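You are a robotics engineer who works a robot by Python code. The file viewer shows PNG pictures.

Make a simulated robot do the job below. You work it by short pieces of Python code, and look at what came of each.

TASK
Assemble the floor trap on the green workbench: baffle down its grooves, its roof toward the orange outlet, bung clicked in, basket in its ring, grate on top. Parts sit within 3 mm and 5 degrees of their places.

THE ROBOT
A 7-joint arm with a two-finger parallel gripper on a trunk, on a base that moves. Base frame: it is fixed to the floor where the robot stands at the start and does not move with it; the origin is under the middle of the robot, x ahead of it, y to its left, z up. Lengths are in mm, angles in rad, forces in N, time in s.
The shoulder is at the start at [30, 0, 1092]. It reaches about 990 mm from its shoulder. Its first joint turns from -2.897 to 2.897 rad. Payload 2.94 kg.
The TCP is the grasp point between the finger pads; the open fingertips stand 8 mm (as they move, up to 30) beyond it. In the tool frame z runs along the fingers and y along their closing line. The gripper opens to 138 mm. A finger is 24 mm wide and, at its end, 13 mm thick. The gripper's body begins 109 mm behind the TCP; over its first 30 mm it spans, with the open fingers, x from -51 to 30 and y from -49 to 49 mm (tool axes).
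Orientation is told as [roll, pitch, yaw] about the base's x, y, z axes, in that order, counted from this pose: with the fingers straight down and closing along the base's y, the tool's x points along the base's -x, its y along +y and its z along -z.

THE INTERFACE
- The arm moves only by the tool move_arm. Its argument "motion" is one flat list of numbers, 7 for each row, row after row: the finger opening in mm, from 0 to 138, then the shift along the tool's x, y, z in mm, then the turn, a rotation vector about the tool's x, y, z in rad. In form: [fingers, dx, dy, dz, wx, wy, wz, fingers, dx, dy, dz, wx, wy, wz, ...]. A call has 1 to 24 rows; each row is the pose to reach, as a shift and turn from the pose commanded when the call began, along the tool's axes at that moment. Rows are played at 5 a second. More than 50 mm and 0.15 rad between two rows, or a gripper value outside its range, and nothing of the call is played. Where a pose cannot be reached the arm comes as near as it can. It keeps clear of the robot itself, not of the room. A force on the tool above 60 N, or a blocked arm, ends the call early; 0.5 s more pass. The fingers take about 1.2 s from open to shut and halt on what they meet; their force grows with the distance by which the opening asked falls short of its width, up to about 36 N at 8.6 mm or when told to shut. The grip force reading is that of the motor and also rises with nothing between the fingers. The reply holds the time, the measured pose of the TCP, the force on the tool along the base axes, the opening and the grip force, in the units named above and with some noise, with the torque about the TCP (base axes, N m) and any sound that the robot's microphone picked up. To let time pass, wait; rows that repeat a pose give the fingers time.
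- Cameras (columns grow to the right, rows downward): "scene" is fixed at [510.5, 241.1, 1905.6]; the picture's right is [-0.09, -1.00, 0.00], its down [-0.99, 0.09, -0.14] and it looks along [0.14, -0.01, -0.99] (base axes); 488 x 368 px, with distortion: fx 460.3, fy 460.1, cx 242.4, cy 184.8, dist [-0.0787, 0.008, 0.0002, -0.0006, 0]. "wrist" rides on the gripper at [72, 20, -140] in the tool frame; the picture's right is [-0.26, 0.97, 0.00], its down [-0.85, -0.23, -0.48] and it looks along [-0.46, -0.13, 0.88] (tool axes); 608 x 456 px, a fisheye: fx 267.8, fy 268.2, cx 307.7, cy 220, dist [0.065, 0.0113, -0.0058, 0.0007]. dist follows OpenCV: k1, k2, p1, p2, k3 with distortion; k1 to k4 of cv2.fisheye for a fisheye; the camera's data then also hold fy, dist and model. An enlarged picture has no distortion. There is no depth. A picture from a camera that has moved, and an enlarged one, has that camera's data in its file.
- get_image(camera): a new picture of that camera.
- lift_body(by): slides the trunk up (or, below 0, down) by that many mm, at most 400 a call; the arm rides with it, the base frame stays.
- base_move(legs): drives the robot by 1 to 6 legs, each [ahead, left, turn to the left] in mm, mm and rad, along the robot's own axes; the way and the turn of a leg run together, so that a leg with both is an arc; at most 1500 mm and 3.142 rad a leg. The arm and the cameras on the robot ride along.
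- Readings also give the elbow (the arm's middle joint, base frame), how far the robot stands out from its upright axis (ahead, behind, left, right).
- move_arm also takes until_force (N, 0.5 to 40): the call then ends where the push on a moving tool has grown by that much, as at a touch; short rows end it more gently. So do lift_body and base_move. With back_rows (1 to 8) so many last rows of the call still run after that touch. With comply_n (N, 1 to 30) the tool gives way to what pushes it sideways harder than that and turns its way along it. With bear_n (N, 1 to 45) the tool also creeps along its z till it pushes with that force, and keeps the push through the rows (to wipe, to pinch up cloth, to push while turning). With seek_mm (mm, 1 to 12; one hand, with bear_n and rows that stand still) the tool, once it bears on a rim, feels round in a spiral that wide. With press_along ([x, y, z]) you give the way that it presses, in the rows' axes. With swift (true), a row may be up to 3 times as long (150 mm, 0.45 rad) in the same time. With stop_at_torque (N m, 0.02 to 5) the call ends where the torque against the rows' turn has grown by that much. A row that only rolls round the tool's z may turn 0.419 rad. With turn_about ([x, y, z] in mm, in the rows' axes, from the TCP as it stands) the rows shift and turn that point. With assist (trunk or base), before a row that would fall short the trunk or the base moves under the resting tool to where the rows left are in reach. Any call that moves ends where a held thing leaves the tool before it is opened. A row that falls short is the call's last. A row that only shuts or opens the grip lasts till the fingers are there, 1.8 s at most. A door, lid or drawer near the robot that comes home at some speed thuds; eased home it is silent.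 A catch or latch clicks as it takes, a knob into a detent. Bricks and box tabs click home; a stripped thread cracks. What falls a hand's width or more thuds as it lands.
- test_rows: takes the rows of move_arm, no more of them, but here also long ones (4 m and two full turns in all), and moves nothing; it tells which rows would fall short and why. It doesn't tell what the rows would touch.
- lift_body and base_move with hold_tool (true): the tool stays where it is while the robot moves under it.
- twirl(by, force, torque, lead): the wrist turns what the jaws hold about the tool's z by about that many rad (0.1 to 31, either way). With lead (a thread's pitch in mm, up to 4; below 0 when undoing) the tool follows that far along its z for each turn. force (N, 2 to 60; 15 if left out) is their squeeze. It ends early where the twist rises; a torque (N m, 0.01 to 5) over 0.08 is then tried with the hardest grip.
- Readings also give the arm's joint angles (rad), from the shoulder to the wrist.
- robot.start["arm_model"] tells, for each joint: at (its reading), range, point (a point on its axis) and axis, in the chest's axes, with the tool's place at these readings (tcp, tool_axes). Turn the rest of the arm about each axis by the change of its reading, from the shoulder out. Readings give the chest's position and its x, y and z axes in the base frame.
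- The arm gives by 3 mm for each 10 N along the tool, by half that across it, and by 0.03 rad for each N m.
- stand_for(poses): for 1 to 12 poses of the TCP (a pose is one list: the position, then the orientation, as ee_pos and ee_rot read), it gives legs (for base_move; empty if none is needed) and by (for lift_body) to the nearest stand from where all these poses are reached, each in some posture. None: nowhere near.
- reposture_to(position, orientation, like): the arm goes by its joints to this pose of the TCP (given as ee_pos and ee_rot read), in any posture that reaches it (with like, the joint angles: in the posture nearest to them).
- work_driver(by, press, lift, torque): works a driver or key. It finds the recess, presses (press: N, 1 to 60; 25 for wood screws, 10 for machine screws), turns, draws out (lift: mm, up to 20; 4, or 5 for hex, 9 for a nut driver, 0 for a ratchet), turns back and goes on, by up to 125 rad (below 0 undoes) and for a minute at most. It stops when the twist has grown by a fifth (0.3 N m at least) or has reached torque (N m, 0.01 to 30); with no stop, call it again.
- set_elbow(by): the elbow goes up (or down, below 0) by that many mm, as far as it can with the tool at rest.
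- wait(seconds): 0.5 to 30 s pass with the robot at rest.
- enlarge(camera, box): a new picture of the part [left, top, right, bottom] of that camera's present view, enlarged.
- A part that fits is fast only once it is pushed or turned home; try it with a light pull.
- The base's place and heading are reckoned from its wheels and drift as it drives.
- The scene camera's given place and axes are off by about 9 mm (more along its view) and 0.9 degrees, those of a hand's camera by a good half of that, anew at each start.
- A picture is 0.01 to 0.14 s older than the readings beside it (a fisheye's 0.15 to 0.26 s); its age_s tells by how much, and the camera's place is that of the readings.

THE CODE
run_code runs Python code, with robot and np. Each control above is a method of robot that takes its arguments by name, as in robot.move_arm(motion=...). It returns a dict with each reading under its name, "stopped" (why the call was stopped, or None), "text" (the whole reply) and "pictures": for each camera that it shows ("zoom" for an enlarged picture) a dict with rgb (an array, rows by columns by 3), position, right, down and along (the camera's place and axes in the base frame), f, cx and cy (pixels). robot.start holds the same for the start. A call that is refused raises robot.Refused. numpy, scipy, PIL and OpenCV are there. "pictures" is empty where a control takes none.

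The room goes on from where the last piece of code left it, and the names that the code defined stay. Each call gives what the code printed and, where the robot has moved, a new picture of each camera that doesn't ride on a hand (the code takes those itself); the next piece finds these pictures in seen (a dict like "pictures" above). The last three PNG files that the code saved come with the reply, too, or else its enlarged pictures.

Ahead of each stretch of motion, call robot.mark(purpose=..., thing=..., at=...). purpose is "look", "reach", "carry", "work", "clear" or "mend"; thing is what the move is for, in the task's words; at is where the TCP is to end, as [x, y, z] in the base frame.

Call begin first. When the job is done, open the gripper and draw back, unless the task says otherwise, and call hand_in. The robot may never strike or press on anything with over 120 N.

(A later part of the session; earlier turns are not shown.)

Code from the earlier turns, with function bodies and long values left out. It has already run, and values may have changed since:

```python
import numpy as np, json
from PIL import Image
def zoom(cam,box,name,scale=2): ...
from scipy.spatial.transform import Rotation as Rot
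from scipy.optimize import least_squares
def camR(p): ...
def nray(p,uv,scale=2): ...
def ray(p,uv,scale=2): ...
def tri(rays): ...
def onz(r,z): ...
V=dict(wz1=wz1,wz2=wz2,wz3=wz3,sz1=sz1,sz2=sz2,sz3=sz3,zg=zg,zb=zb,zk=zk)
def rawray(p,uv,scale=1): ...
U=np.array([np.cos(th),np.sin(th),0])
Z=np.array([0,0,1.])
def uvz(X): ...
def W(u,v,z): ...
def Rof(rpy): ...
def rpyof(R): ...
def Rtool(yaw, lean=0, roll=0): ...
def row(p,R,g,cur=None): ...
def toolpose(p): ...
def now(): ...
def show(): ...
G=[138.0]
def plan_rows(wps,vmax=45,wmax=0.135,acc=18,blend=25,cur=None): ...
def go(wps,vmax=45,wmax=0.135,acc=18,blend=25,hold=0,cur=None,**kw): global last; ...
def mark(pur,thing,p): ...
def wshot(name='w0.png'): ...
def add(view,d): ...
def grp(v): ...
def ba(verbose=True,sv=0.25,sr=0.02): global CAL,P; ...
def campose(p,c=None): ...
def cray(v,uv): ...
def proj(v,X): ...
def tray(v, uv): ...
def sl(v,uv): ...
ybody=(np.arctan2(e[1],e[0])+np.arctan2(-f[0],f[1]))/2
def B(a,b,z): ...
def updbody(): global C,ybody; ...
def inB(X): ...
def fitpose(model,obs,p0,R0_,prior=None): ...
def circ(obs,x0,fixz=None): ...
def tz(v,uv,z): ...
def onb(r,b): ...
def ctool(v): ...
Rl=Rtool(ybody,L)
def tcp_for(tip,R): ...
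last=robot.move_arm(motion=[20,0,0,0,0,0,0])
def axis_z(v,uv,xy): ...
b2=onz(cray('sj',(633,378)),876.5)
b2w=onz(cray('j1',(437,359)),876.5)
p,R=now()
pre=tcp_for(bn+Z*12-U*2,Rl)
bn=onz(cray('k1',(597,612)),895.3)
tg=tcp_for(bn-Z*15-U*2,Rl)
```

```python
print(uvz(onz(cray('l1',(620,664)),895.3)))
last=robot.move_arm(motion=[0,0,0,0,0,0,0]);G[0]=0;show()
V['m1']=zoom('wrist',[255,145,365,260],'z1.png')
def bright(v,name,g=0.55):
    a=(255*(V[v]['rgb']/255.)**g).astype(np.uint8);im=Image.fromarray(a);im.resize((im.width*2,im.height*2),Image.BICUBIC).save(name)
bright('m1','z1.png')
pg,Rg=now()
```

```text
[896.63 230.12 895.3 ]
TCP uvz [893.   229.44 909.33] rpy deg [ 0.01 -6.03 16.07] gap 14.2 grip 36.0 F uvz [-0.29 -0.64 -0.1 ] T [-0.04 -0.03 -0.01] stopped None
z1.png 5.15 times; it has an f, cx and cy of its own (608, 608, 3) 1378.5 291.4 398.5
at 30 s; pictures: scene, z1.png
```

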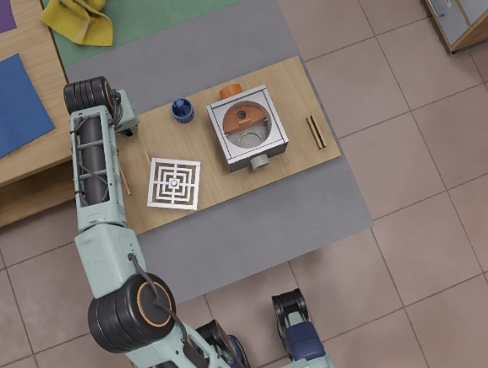

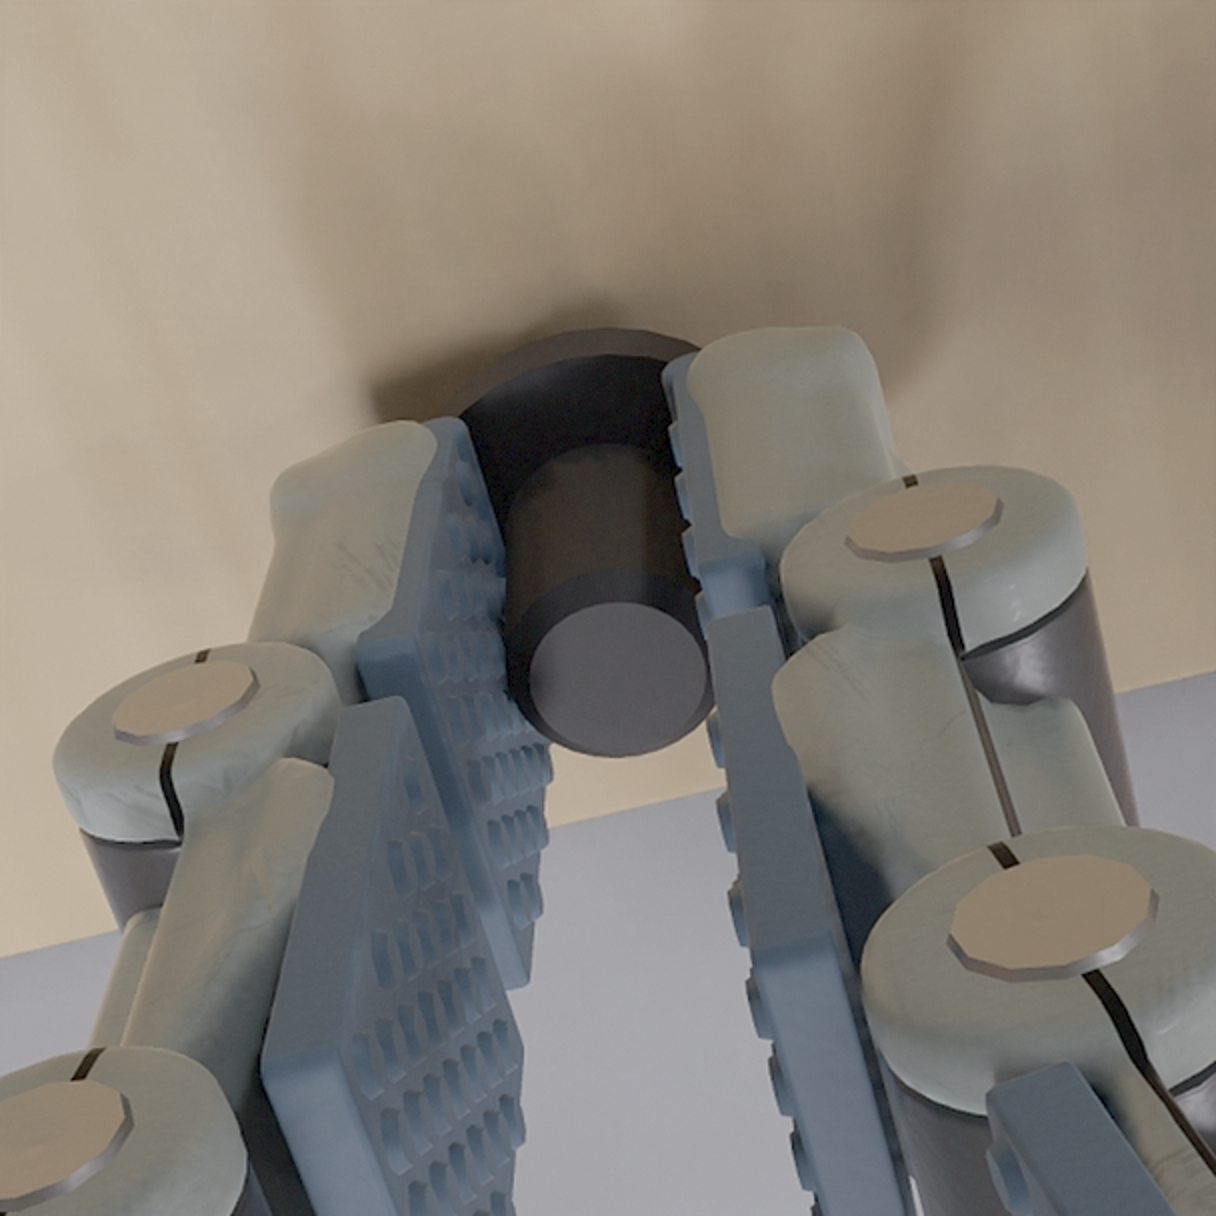

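```python
dia=np.linalg.norm(onz(cray('zb',(399,376)),876.5)-onz(cray('zb',(589,376)),876.5));print('flange dia',dia)
for v,a,b in [('i1',(386,462),(714,462)),('k1',(413,495),(765,495)),('l1',(412,520),(809,520))]:
    o,_=cray(v,a);d0=np.linalg.norm(onz(cray(v,a),876.5)-onz(cray(v,b),876.5));print(v,d0,o[2]-(o[2]-876.5)*dia/d0)
btop=onz(cray('m1',(618,678)),894.8)
BT=Rg.T@(btop-pg);print('bung top in tool',BT)
hole=B(32.5,0.4,935.2)
Rc=Rtool(ybody,np.radians(6.0))
hov=hole+Z*(27.3+36)-Rc@BT;print(uvz(hov))
mark('carry','bung',hov)
go([(pg+W(-4,-8,70),Rg,0),(W(850,95,1036),Rc,0),(hov+W(2,6,27),Rc,0),(hov,Rc,0)],acc=12,blend=18,vmax=40)
w7=wshot()
V['n1']=zoom('wrist',[255,125,365,240],'z1.png');bright('n1','z1.png',0.7)
V['n2']=zoom('wrist',[165,20,425,280],'z2.png')
```

```text
flange dia 27.13859592929133
i1 27.213435380802164 877.0805513335233
k1 27.40971336713572 878.4131830342706
l1 27.12952970718482 876.4446857010691
bung top in tool [-3.46  0.42 14.97]
[ 816.13  -17.27 1013.03]
12 rows; clock 32.3
TCP uvz [ 815.47  -16.58 1012.93] rpy deg [-0.33 -5.95 16.19] gap 14.2 grip 36.0 F uvz [ 0.18  0.26 -0.9 ] T [-0.02 -0.02 -0.05] stopped None
z1.png 5.08 times; it has an f, cx and cy of its own (608, 608, 3) 1360.4 291.2 504.9
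z2.png 1.83 times; it has an f, cx and cy of its own (608, 608, 3) 491.1 338.3 480.3
at 32 s; pictures: scene, w0.png, z1.png, z2.png
```

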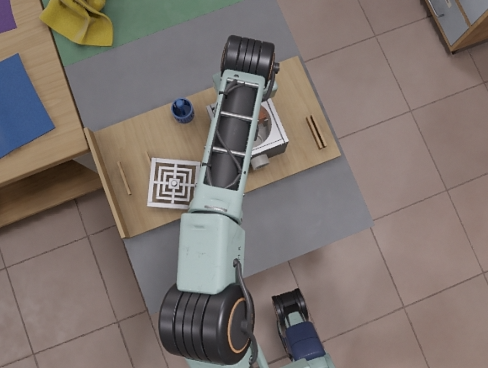

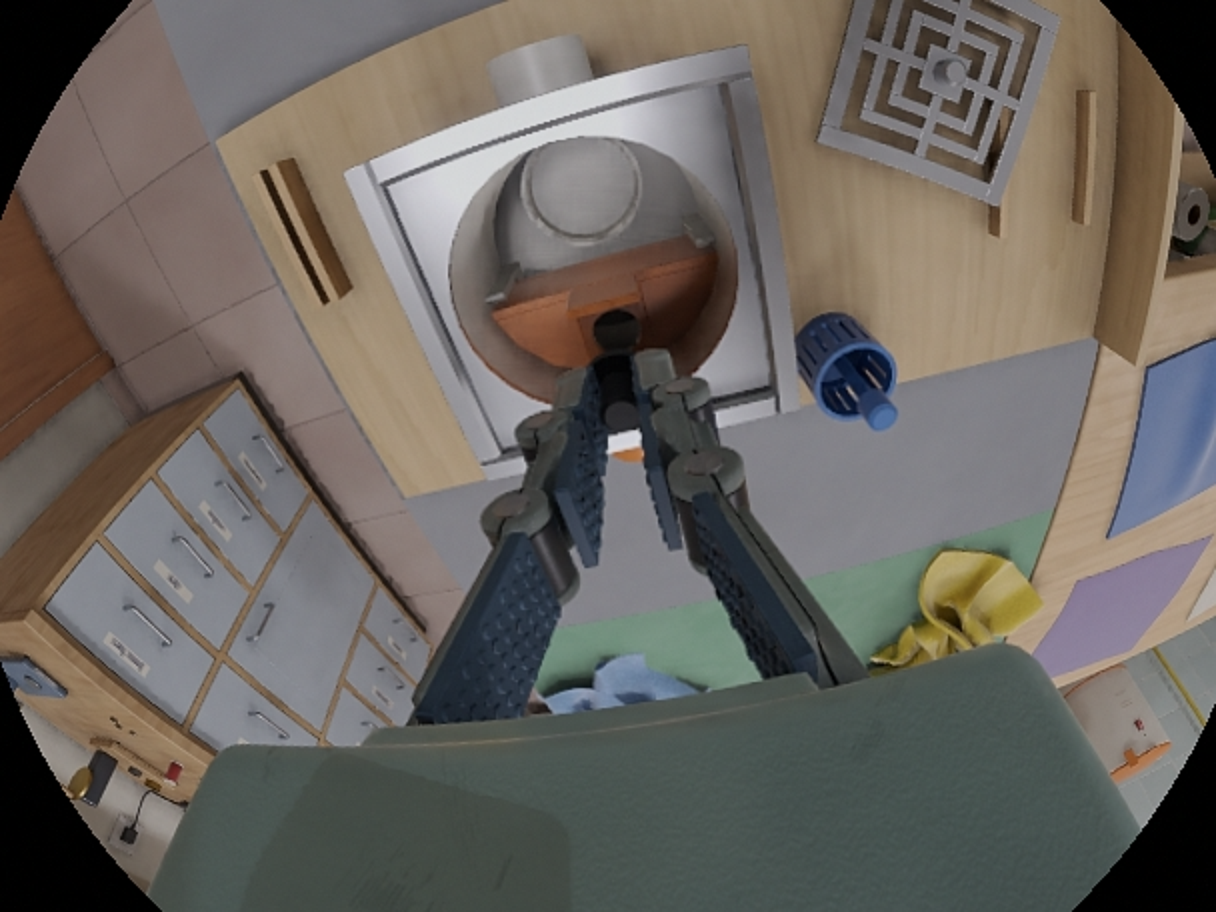

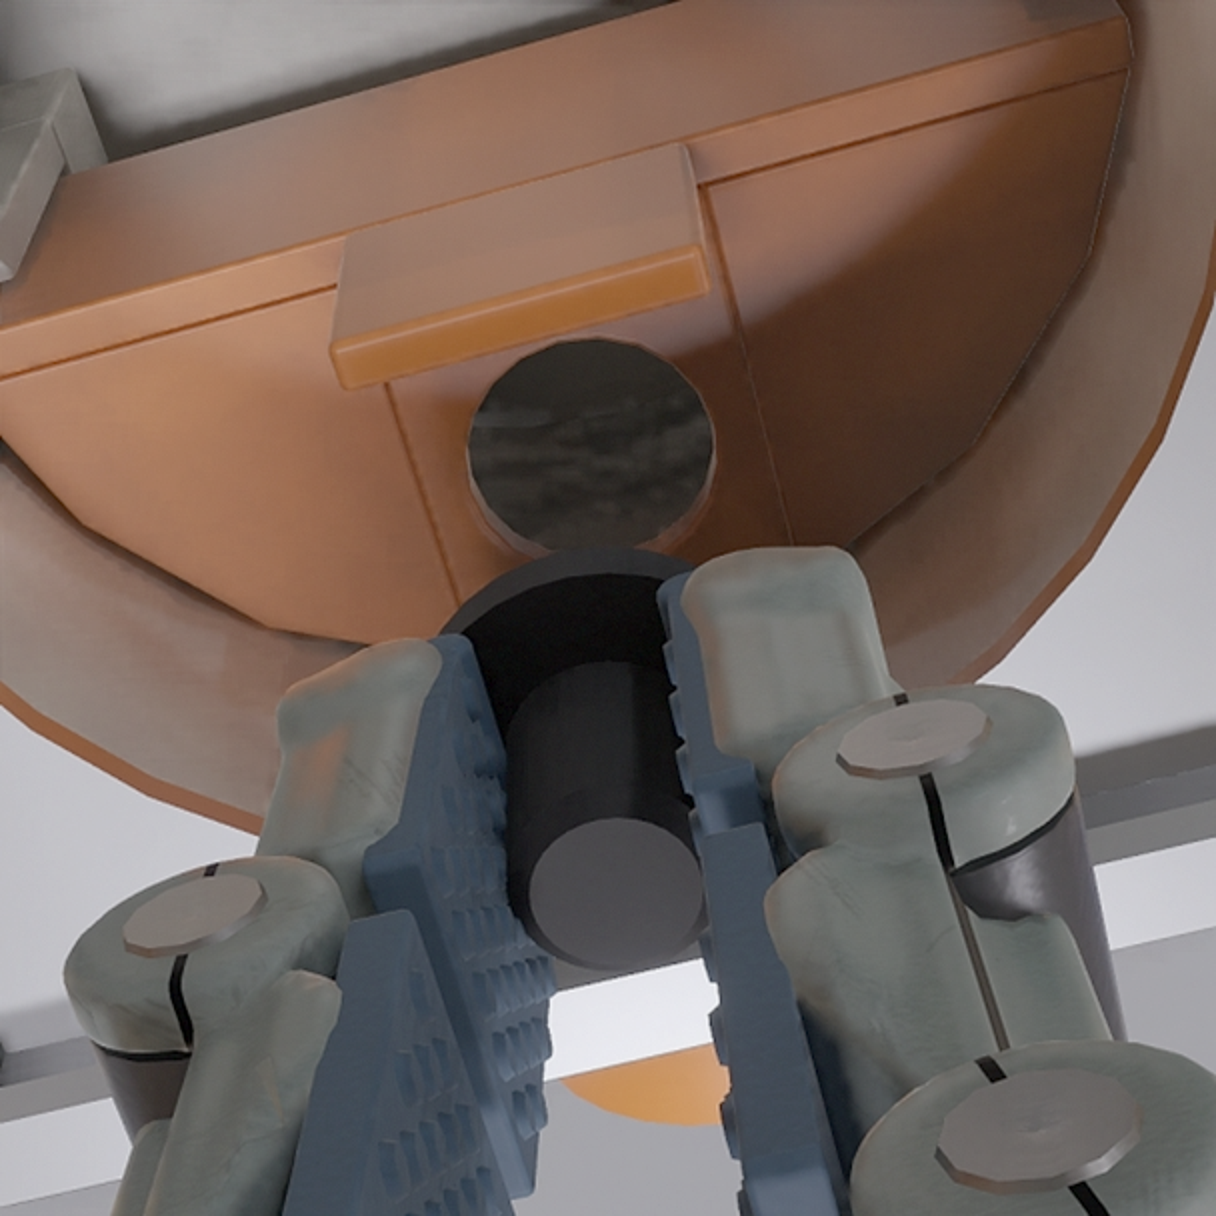

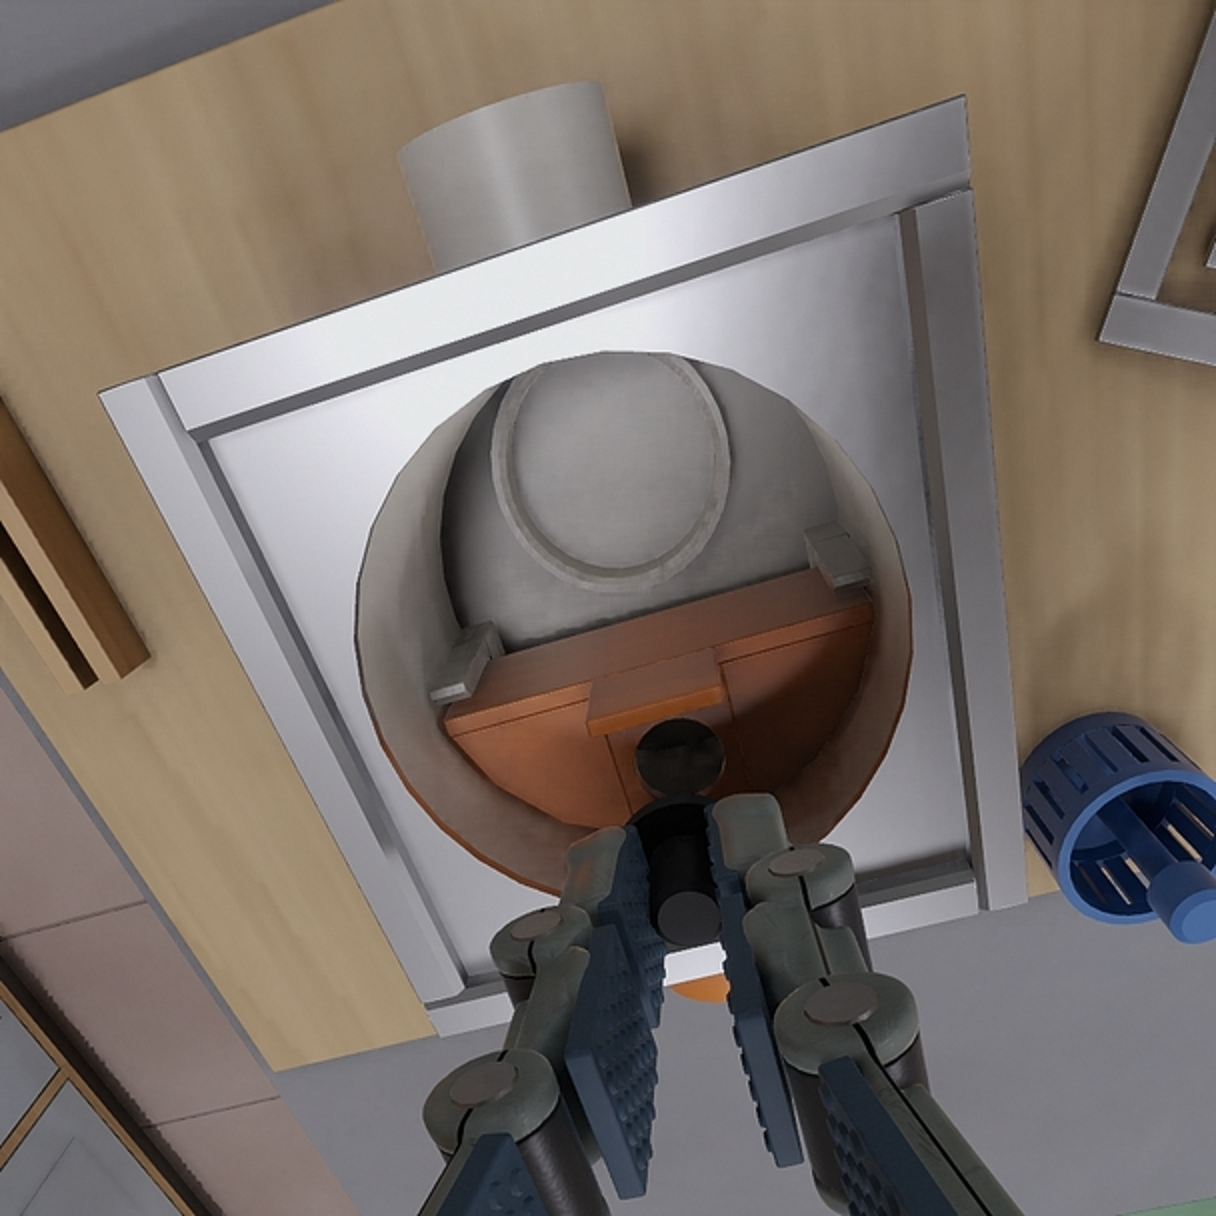

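```python
add('n2',{'body_t_nr':(97,392),'body_t_nl':(965,94),'body_t_fl':(1028,903),'body_t_fr':(441,1038),'g4':(1098,342)})
add('n1',{'hole':(592,459),'tab_in':(521,318)});add('si',{'hole':(431.5,296.5),'tab_in':(465,350)})
ba(False,sv=0.7,sr=0.05);updbody();RB=Rot.from_euler('z',ybody).as_matrix()
print('hole',inB(P['hole']),'tab',inB(P['tab_in']))
print('hole circle',circ({'n1':[(465,460),(719,457),(592,336),(500,378),(680,370),(490,535),(700,525)]},[32,0,10.7,935],fixz=P['hole'][2]))
pt,Rt=ctool('n1')
bt=tz('n1',(616,892),15.0);print(bt,tz('m1',(618,678),15.0))
ax=Rt@Rg.T@Z
top=pt+Rt@bt;print('top',inB(top),'bottom',inB(top-ax*27))
print('ring',circ({'f2':[(242,235),(262,322),(310,381),(400,412),(470,396),(290,135),(385,100)],'sz3':[(530,466),(440,497),(388,565),(378,620),(630,495),(682,555)],'n2':[(491,460),(733,470),(620,594),(540,564),(690,565),(500,405),(712,392)],'h2':[(118,415),(310,243),(190,284),(450,290),(160,538),(230,606)]},[-22,0,27,882]))
```

```text
scene [ -8.62  -9.36 -14.97   0.2   -0.33   0.16] mount [-0.61 -0.28 -0.7   0.4  -0.36  0.07] +- [0.44 0.26 0.94 0.06 0.06 0.08]
[ 193.3  261.5 1386.1] [ 1.13 -1.94  0.53  0.02 -0.05  0.11]
[ 251.1  499.7 1387.1] [-0.22 -0.21  0.5  -0.   -0.01 -0.04]
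[ 568.1  173.9 1213.5] [ 0.07  0.88 -0.3  -0.03  0.04 -0.01]
[ 680.1   42.  1079.4] [ 0.46  0.72  1.24  0.02 -0.01  0.02]
[ 682.3   43.6 1131.4] [-1.25 -0.15 -1.05 -0.06  0.05 -0.04]
[ 699.7  205.8 1144.6] [ 1.88 -0.09  1.74 -0.   -0.01  0.03]
[ 709.8  482.3 1087.1] [-0.22 -0.3  -0.84 -0.02  0.    0.05]
[ 767.4  279.6 1197. ] [ 0.35 -0.5  -1.73  0.   -0.01 -0.02]
[ 768.9  280.2 1148.6] [-0.63 -0.09 -0.43  0.02  0.01  0.  ]
rms px 0.8280773815796124
body [788.39 -17.33 973.84] 16.253490027452738
hole [ 33.     0.29 933.43] tab [ 11.25   0.38 956.98]
hole circle (array([ 33.28,   0.25,  10.78, 935.  ]), np.float64(0.2041342872634928))
[-3.43  0.31 15.  ] [-3.48  0.37 15.  ]
top [  33.87    0.3  1000.12] bottom [ 33.84   0.14 973.12]
ring (array([-24.08,  -0.17,  28.06, 890.68]), np.float64(0.5659911861641298))
at 32 s; pictures: none, as the robot has not moved
```

```python
p,R=now()
tg=p+RB@np.array([-0.7,0.1,-46])
mark('carry','bung',tg)
go([(tg,R,0)],vmax=4.5,acc=5,until_force=5)
print(last['text'])
V['o1']=zoom('wrist',[255,125,365,240],'z1.png');bright('o1','z1.png',0.6)
V['o2']=zoom('wrist',[145,5,445,305],'z2.png')
```

```text
11 rows; clock 35.0
TCP uvz [816.56 -16.48 975.28] rpy deg [-0.25 -5.8  16.2 ] gap 14.2 grip 36.0 F uvz [-2.49  0.41 -1.2 ] T [ 0.04  0.08 -0.01] stopped stopped in row 11: the force on the tool changed by as much as was asked; the commanded pose now lies on the row's line, as far along as the tool got
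clock: 35.0
ee_pos: [789.0, 210.8, 974.3]
ee_rot: [-0.003, -0.101, 0.283]
ft_force: [-2.5, -0.3, -1.2]
ft_torque: [0.02, 0.09, -0.01]
finger_gap: 14.2
grip_force: 36.0
joint angles: [-0.091, 0.791, -0.654, 1.253, 0.529, 1.162, -0.585]
elbow: [429.8, 282.2, 1329.2]
joints allow a turn about the tool's z of: [3.84, -3.142]
trunk travel left (down, up): [-313.0, 141.0]
robot x, y, heading: [136.7, 196.7, 0.284]
stands out: [668.0, 283.0, 283.0, 283.0]
chest position: [138.6, 194.7, 1092.9]
chest axes: [[0.9603, 0.2789, 0.0002], [-0.2789, 0.9603, -0.0001], [-0.0003, 0.0, 1.0]]
stopped in row 11: the force on the tool changed by as much as was asked; the commanded pose now lies on the row's line, as far along as the tool got
z1.png 5.08 times; it has an f, cx and cy of its own (608, 608, 3) 1360.4 291.2 504.9
z2.png 1.50 times; it has an f, cx and cy of its own (608, 608, 3) 400.9 335.6 452.6
at 35 s; pictures: scene, z1.png, z2.png
```

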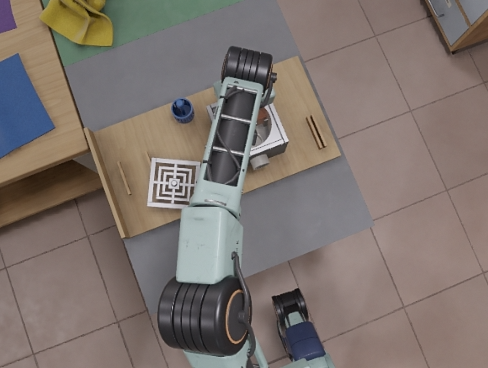

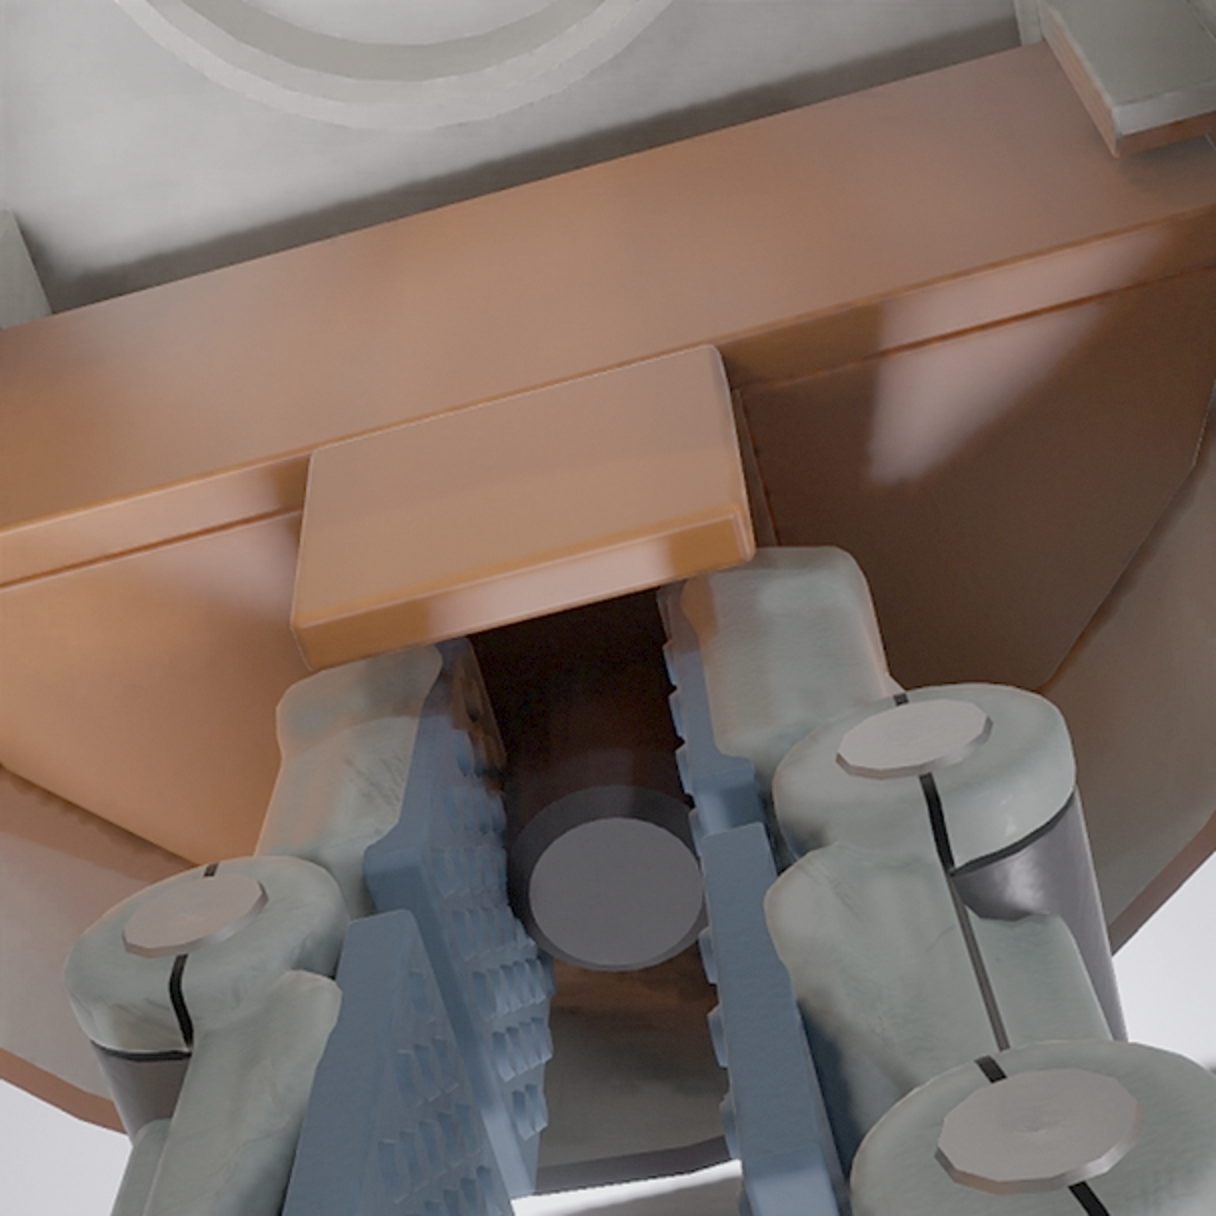

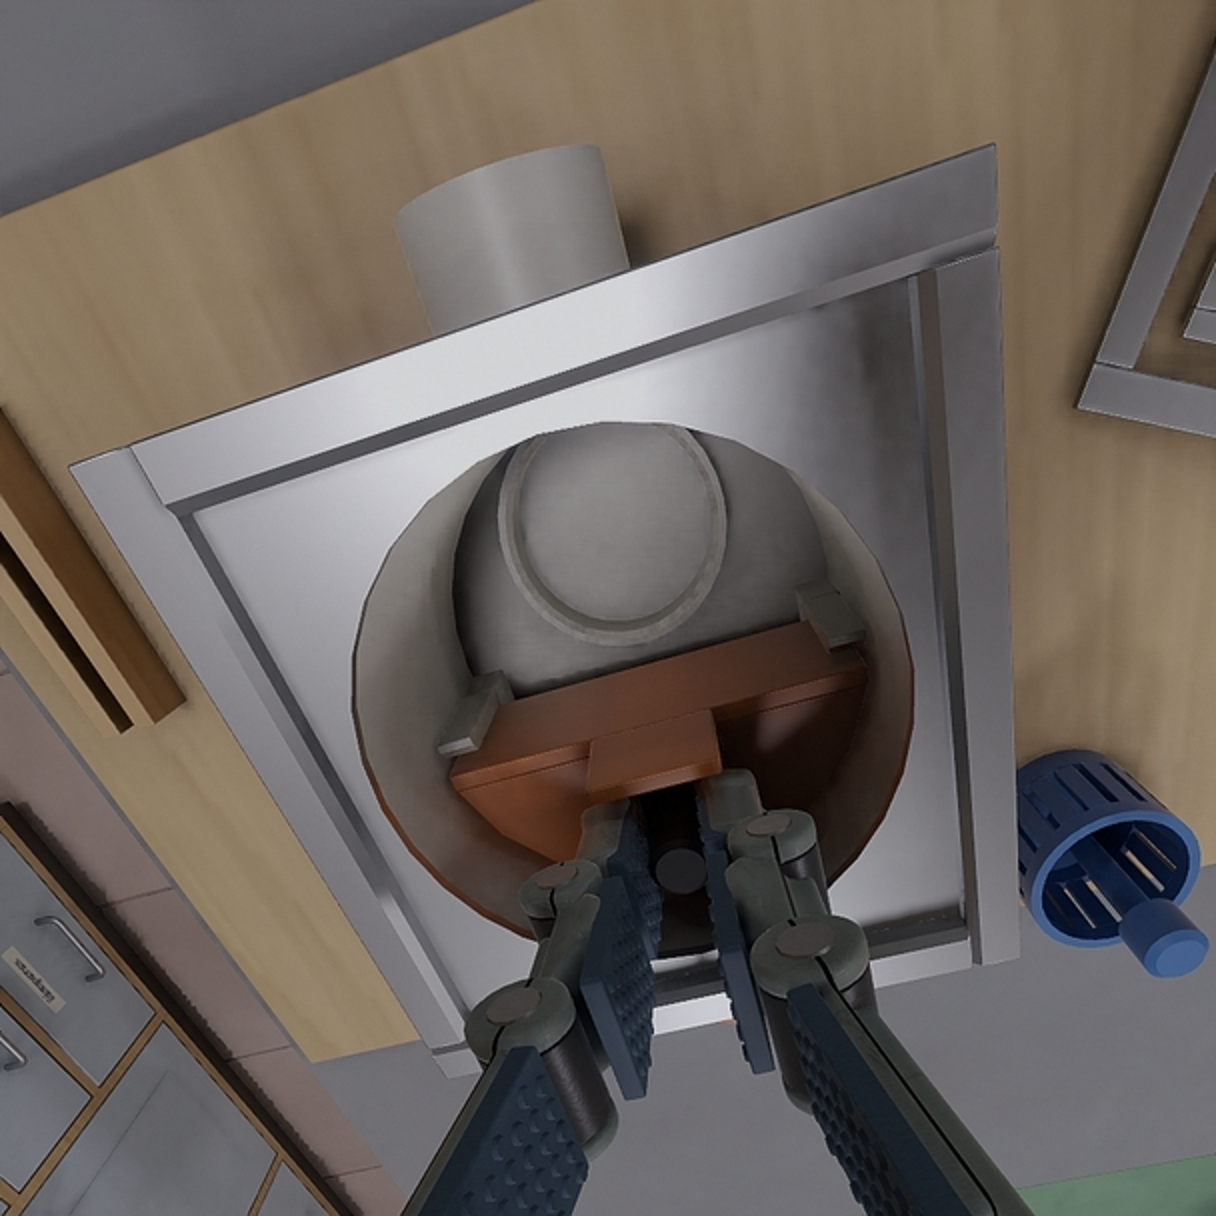

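```python
def localize(v,obs):
    """tool pose (in the model's frame) from known points in one view"""
    pt,Rt=ctool(v)
    def f(x):
        R=Rot.from_rotvec(x[3:]).as_matrix()@Rt;out=[]
        for vv,k,uv in obs:
            o,d=tray(vv,uv);X=P[k] if isinstance(k,str) else k
            q=R.T@(X-x[:3])-o;q/=np.linalg.norm(q);out+=list(np.cross(q,d)*V[vv]['f']*2)
        return np.r_[out,x[3:]/0.0015]
    so=least_squares(f,np.r_[pt,0,0,0]);print('loc: shift',uvz(so.x[:3]-pt),np.degrees(so.x[3:]),'res',np.abs(so.fun).max())
    return so.x[:3],Rot.from_rotvec(so.x[3:]).as_matrix()@Rt
pt,Rt=localize('o2',[('o2','body_t_nr',(68,467)),('o2','body_t_nl',(995,143)),('o2','body_t_fl',(1019,958)),('o2','body_t_fr',(447,1078)),('o2','g4',(1077,408)),('o2','bask',(1178,956))])
top=pt+Rt@bt;print('top',inB(top),'bottom',inB(top-Rt@Rg.T@Z*27))
o,d=tray('o1',(522,589));print('tab',inB(onz((pt+Rt@o,Rt@d),957)))
```

```text
loc: shift [ 0.89 -0.97 -1.21] [-0.01 -0.06  0.02] res 2.140606611630417
top [ 34.     0.04 959.49] bottom [ 33.92  -0.09 932.49]
tab [ 13.14  -0.22 957.  ]
at 35 s; pictures: none, as the robot has not moved
```

```python
p,R=now()
mark('work','bung',p-Z*7)
dn=[float(x) for x in R.T@(-Z)]
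last=robot.move_arm(motion=[0,0,0,0,0,0,0]*4,bear_n=20,press_along=dn);show()
print(last['text'])
V['p1']=zoom('wrist',[255,125,365,240],'z1.png');bright('p1','z1.png',0.6)
V['p2']=zoom('wrist',[145,5,445,305],'z2.png')
```

```text
TCP uvz [818.15 -16.41 970.06] rpy deg [-0.31 -6.37 16.12] gap 14.2 grip 36.2 F uvz [-1.12  1.16 15.6 ] T [ 0.09  0.09 -0.03] stopped None
clock: 36.0
ee_pos: [789.4, 209.3, 968.9]
ee_rot: [-0.007, -0.109, 0.282]
ft_force: [-1.4, 0.8, 15.6]
mean force: [-2.19, -0.28, 9.31]
ft_torque: [0.06, 0.11, -0.03]
finger_gap: 14.2
grip_force: 36.2
joint angles: [-0.091, 0.792, -0.649, 1.267, 0.532, 1.138, -0.59]
elbow: [433.0, 284.9, 1325.4]
joints allow a turn about the tool's z of: [3.84, -3.142]
trunk travel left (down, up): [-313.0, 141.0]
robot x, y, heading: [136.7, 196.7, 0.284]
stands out: [667.0, 283.0, 283.0, 283.0]
chest position: [136.6, 195.7, 1092.0]
chest axes: [[0.9603, 0.2789, 0.0019], [-0.2789, 0.9603, -0.0006], [-0.002, 0.0, 1.0]]
heard: snap
z1.png 5.08 times; it has an f, cx and cy of its own (608, 608, 3) 1360.4 291.2 504.9
z2.png 1.50 times; it has an f, cx and cy of its own (608, 608, 3) 400.9 335.6 452.6
at 36 s; pictures: scene, z1.png, z2.png
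```

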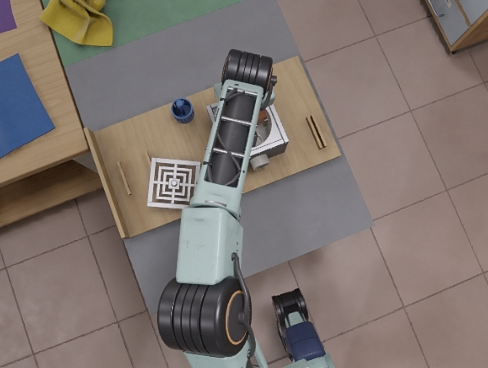

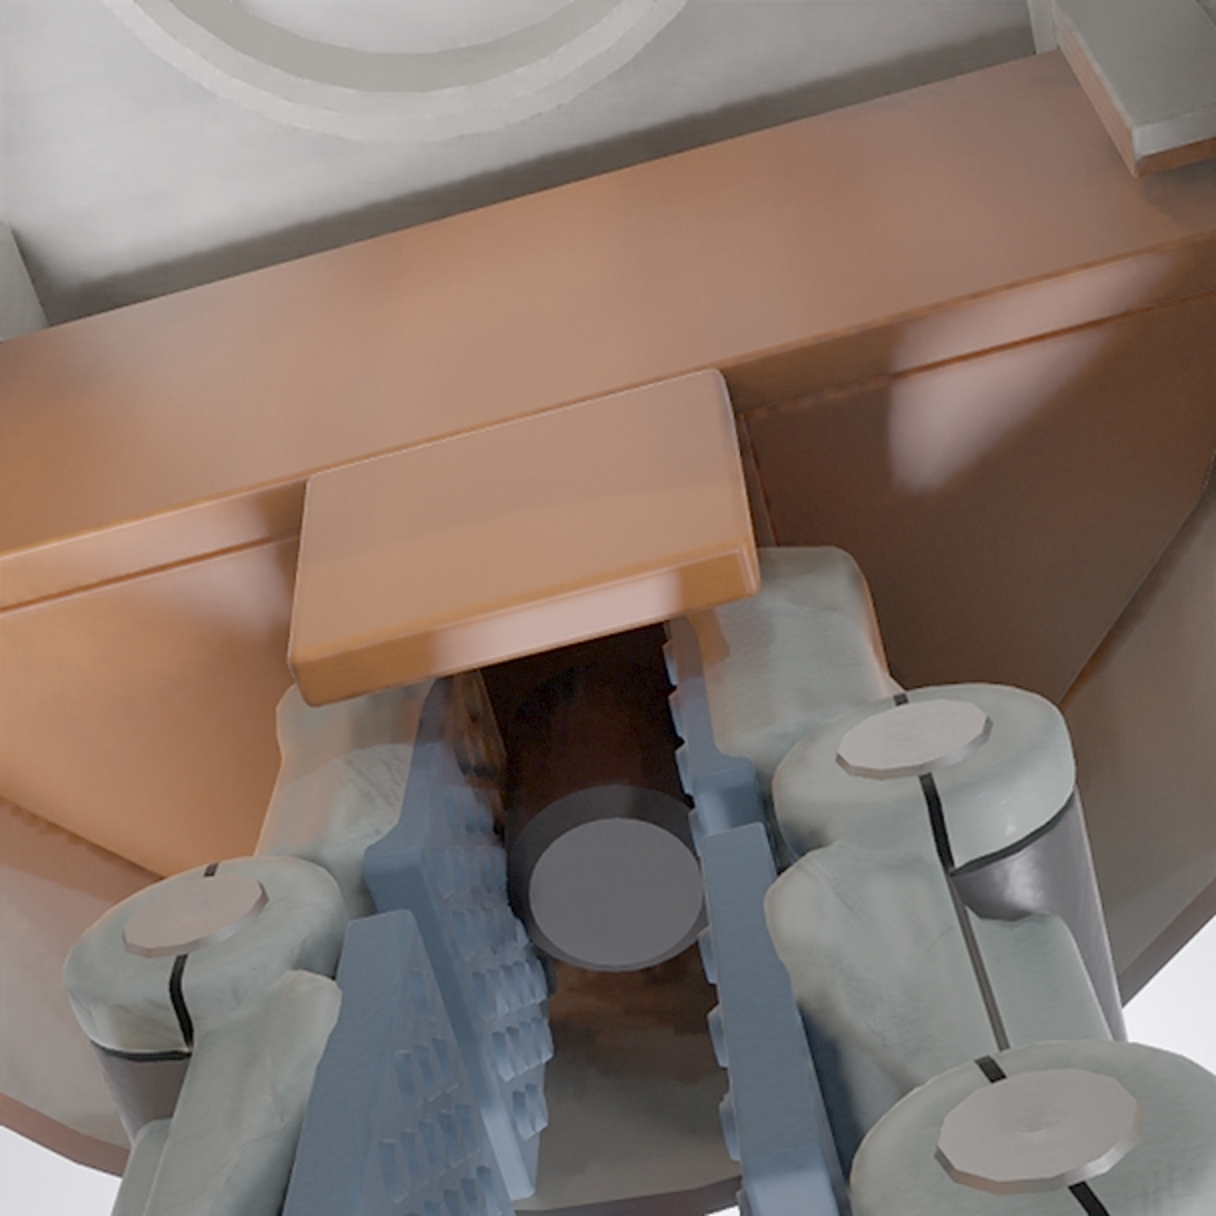

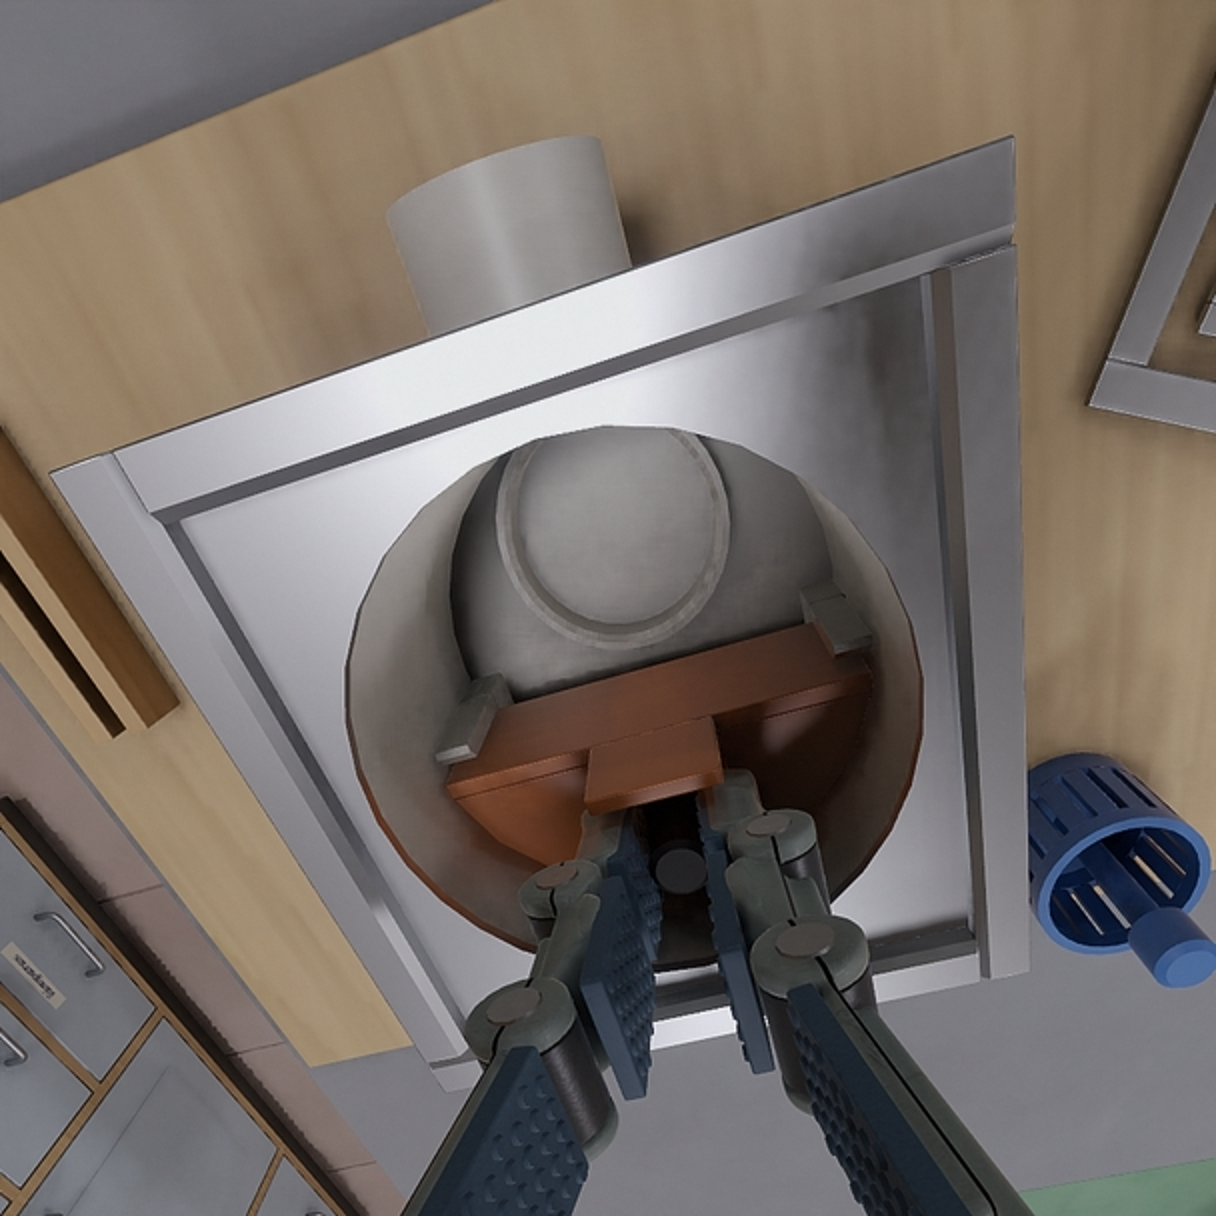

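```python
pt,Rt=localize('p2',[('p2','body_t_nr',(49,472)),('p2','body_t_nl',(1014,135)),('p2','body_t_fl',(1030,972)),('p2','body_t_fr',(444,1093)),('p2','g4',(1088,405)),('p2','bask',(1190,967))])
top=pt+Rt@bt;print('top',inB(top));ptp=pt
p,R=now()
mark('work','bung',p+Z*2)
go([(p+Z*6.5-U*1.0,R,0)],vmax=3,acc=6)
print(last['text'])
V['q1']=zoom('wrist',[255,125,365,240],'z1.png');bright('q1','z1.png',0.6)
V['q2']=zoom('wrist',[145,5,445,305],'z2.png')
```

```text
loc: shift [-0.9  -1.43 -0.77] [-0.05  0.02  0.07] res 1.4603600761175142
top [ 33.92  -0.38 954.76]
3 rows; clock 36.8
TCP uvz [818.13 -16.42 970.09] rpy deg [-0.26 -6.34 16.11] gap 14.2 grip 36.3 F uvz [ 0.89 -0.15  5.3 ] T [ 0.01  0.01 -0.02] stopped None
clock: 36.8
ee_pos: [789.4, 209.2, 969.0]
ee_rot: [-0.004, -0.109, 0.281]
ft_force: [0.9, 0.1, 5.3]
ft_torque: [0.01, 0.01, -0.02]
finger_gap: 14.2
grip_force: 36.3
joint angles: [-0.091, 0.787, -0.649, 1.272, 0.531, 1.138, -0.59]
elbow: [432.3, 285.6, 1326.3]
joints allow a turn about the tool's z of: [3.84, -3.142]
trunk travel left (down, up): [-313.0, 141.0]
robot x, y, heading: [136.8, 196.7, 0.284]
stands out: [667.0, 283.0, 283.0, 283.0]
chest position: [139.1, 194.9, 1092.0]
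chest axes: [[0.9603, 0.2789, 0.0006], [-0.2789, 0.9603, -0.0002], [-0.0006, 0.0, 1.0]]
z1.png 5.08 times; it has an f, cx and cy of its own (608, 608, 3) 1360.4 291.2 504.9
z2.png 1.50 times; it has an f, cx and cy of its own (608, 608, 3) 400.9 335.6 452.6
at 37 s; pictures: scene, z1.png, z2.png
```

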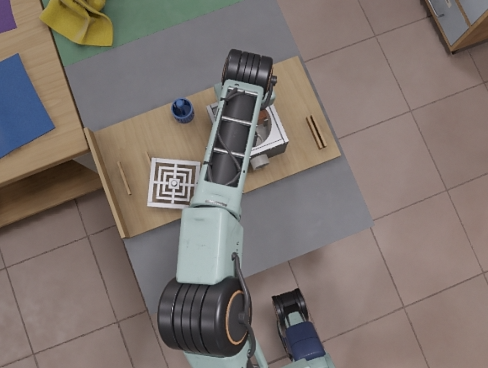

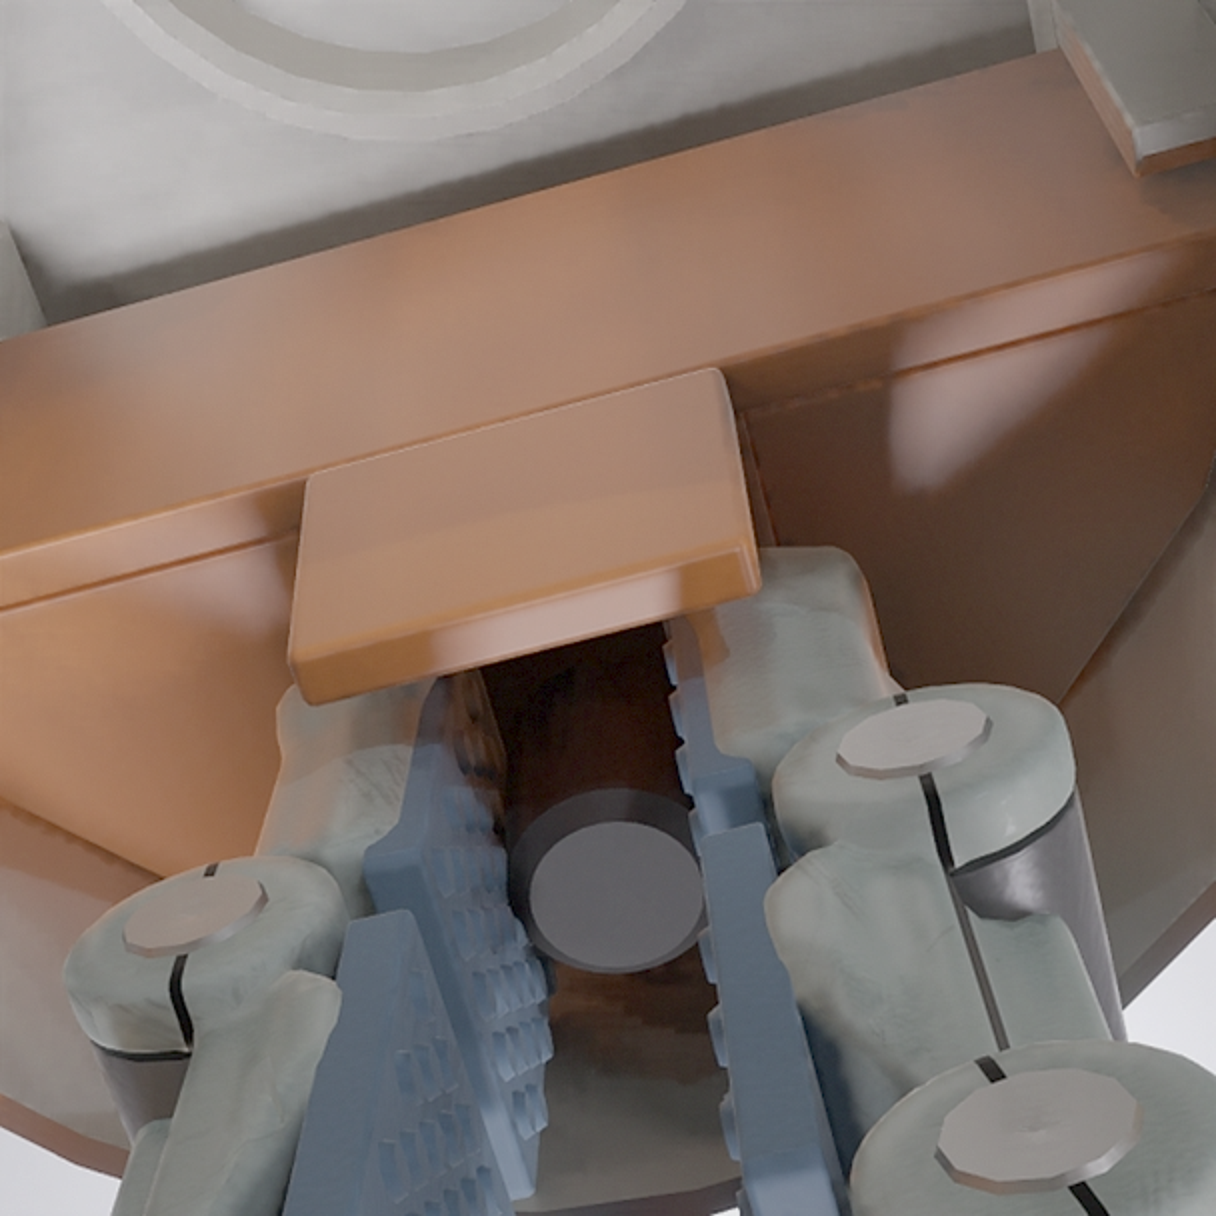

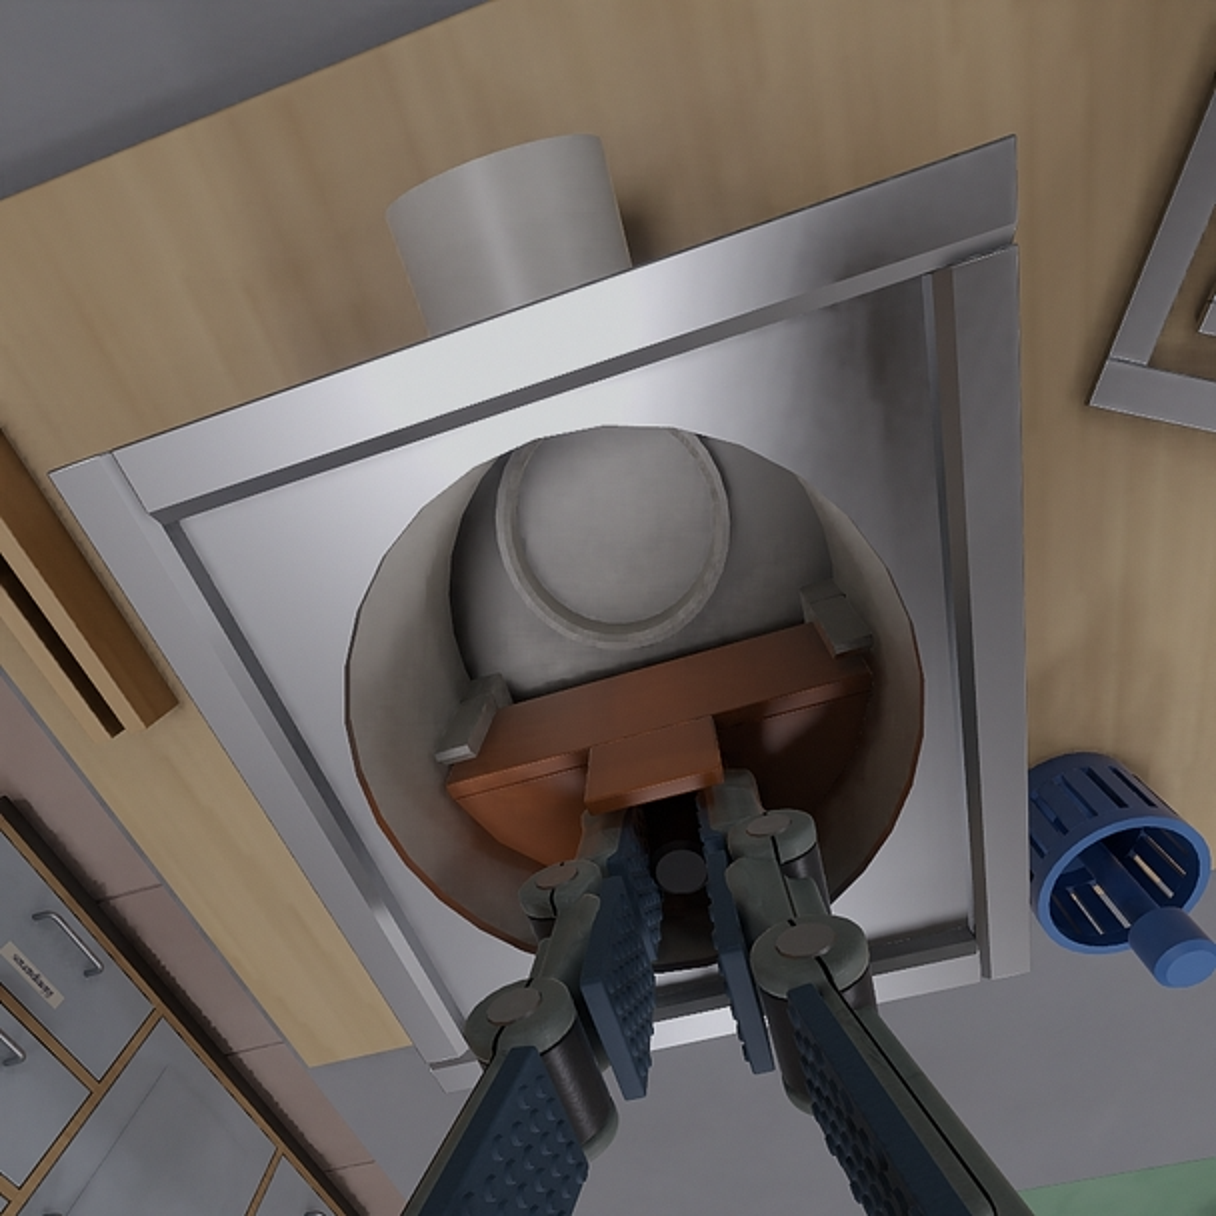

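```python
p,R=now()
go([(p+Z*5.0,R,0)],vmax=3,acc=6)
print(last['text'])
V['r1']=zoom('wrist',[255,125,365,240],'z1.png');bright('r1','z1.png',0.6)
V['r2']=zoom('wrist',[145,5,445,305],'z2.png')
```

```text
2 rows; clock 37.7
TCP uvz [817.01 -15.06 971.64] rpy deg [-0.3  -6.03 16.23] gap 14.2 grip 36.0 F uvz [-0.19  0.06 -0.2 ] T [ 0.03 -0.01 -0.01] stopped None
clock: 37.7
ee_pos: [790.5, 211.3, 971.7]
ee_rot: [-0.005, -0.105, 0.283]
ft_force: [-0.2, 0.0, -0.2]
ft_torque: [0.03, 0.0, -0.01]
finger_gap: 14.2
grip_force: 36.0
joint angles: [-0.093, 0.785, -0.649, 1.267, 0.525, 1.147, -0.585]
elbow: [427.9, 283.4, 1325.5]
joints allow a turn about the tool's z of: [3.84, -3.142]
trunk travel left (down, up): [-313.0, 141.0]
robot x, y, heading: [136.7, 196.7, 0.284]
stands out: [668.0, 283.0, 283.0, 283.0]
chest position: [139.5, 194.9, 1092.1]
chest axes: [[0.9603, 0.2789, 0.0], [-0.2789, 0.9603, 0.0], [0.0, 0.0, 1.0]]
z1.png 5.08 times; it has an f, cx and cy of its own (608, 608, 3) 1360.4 291.2 504.9
z2.png 1.50 times; it has an f, cx and cy of its own (608, 608, 3) 400.9 335.6 452.6
at 38 s; pictures: scene, z1.png, z2.png
```

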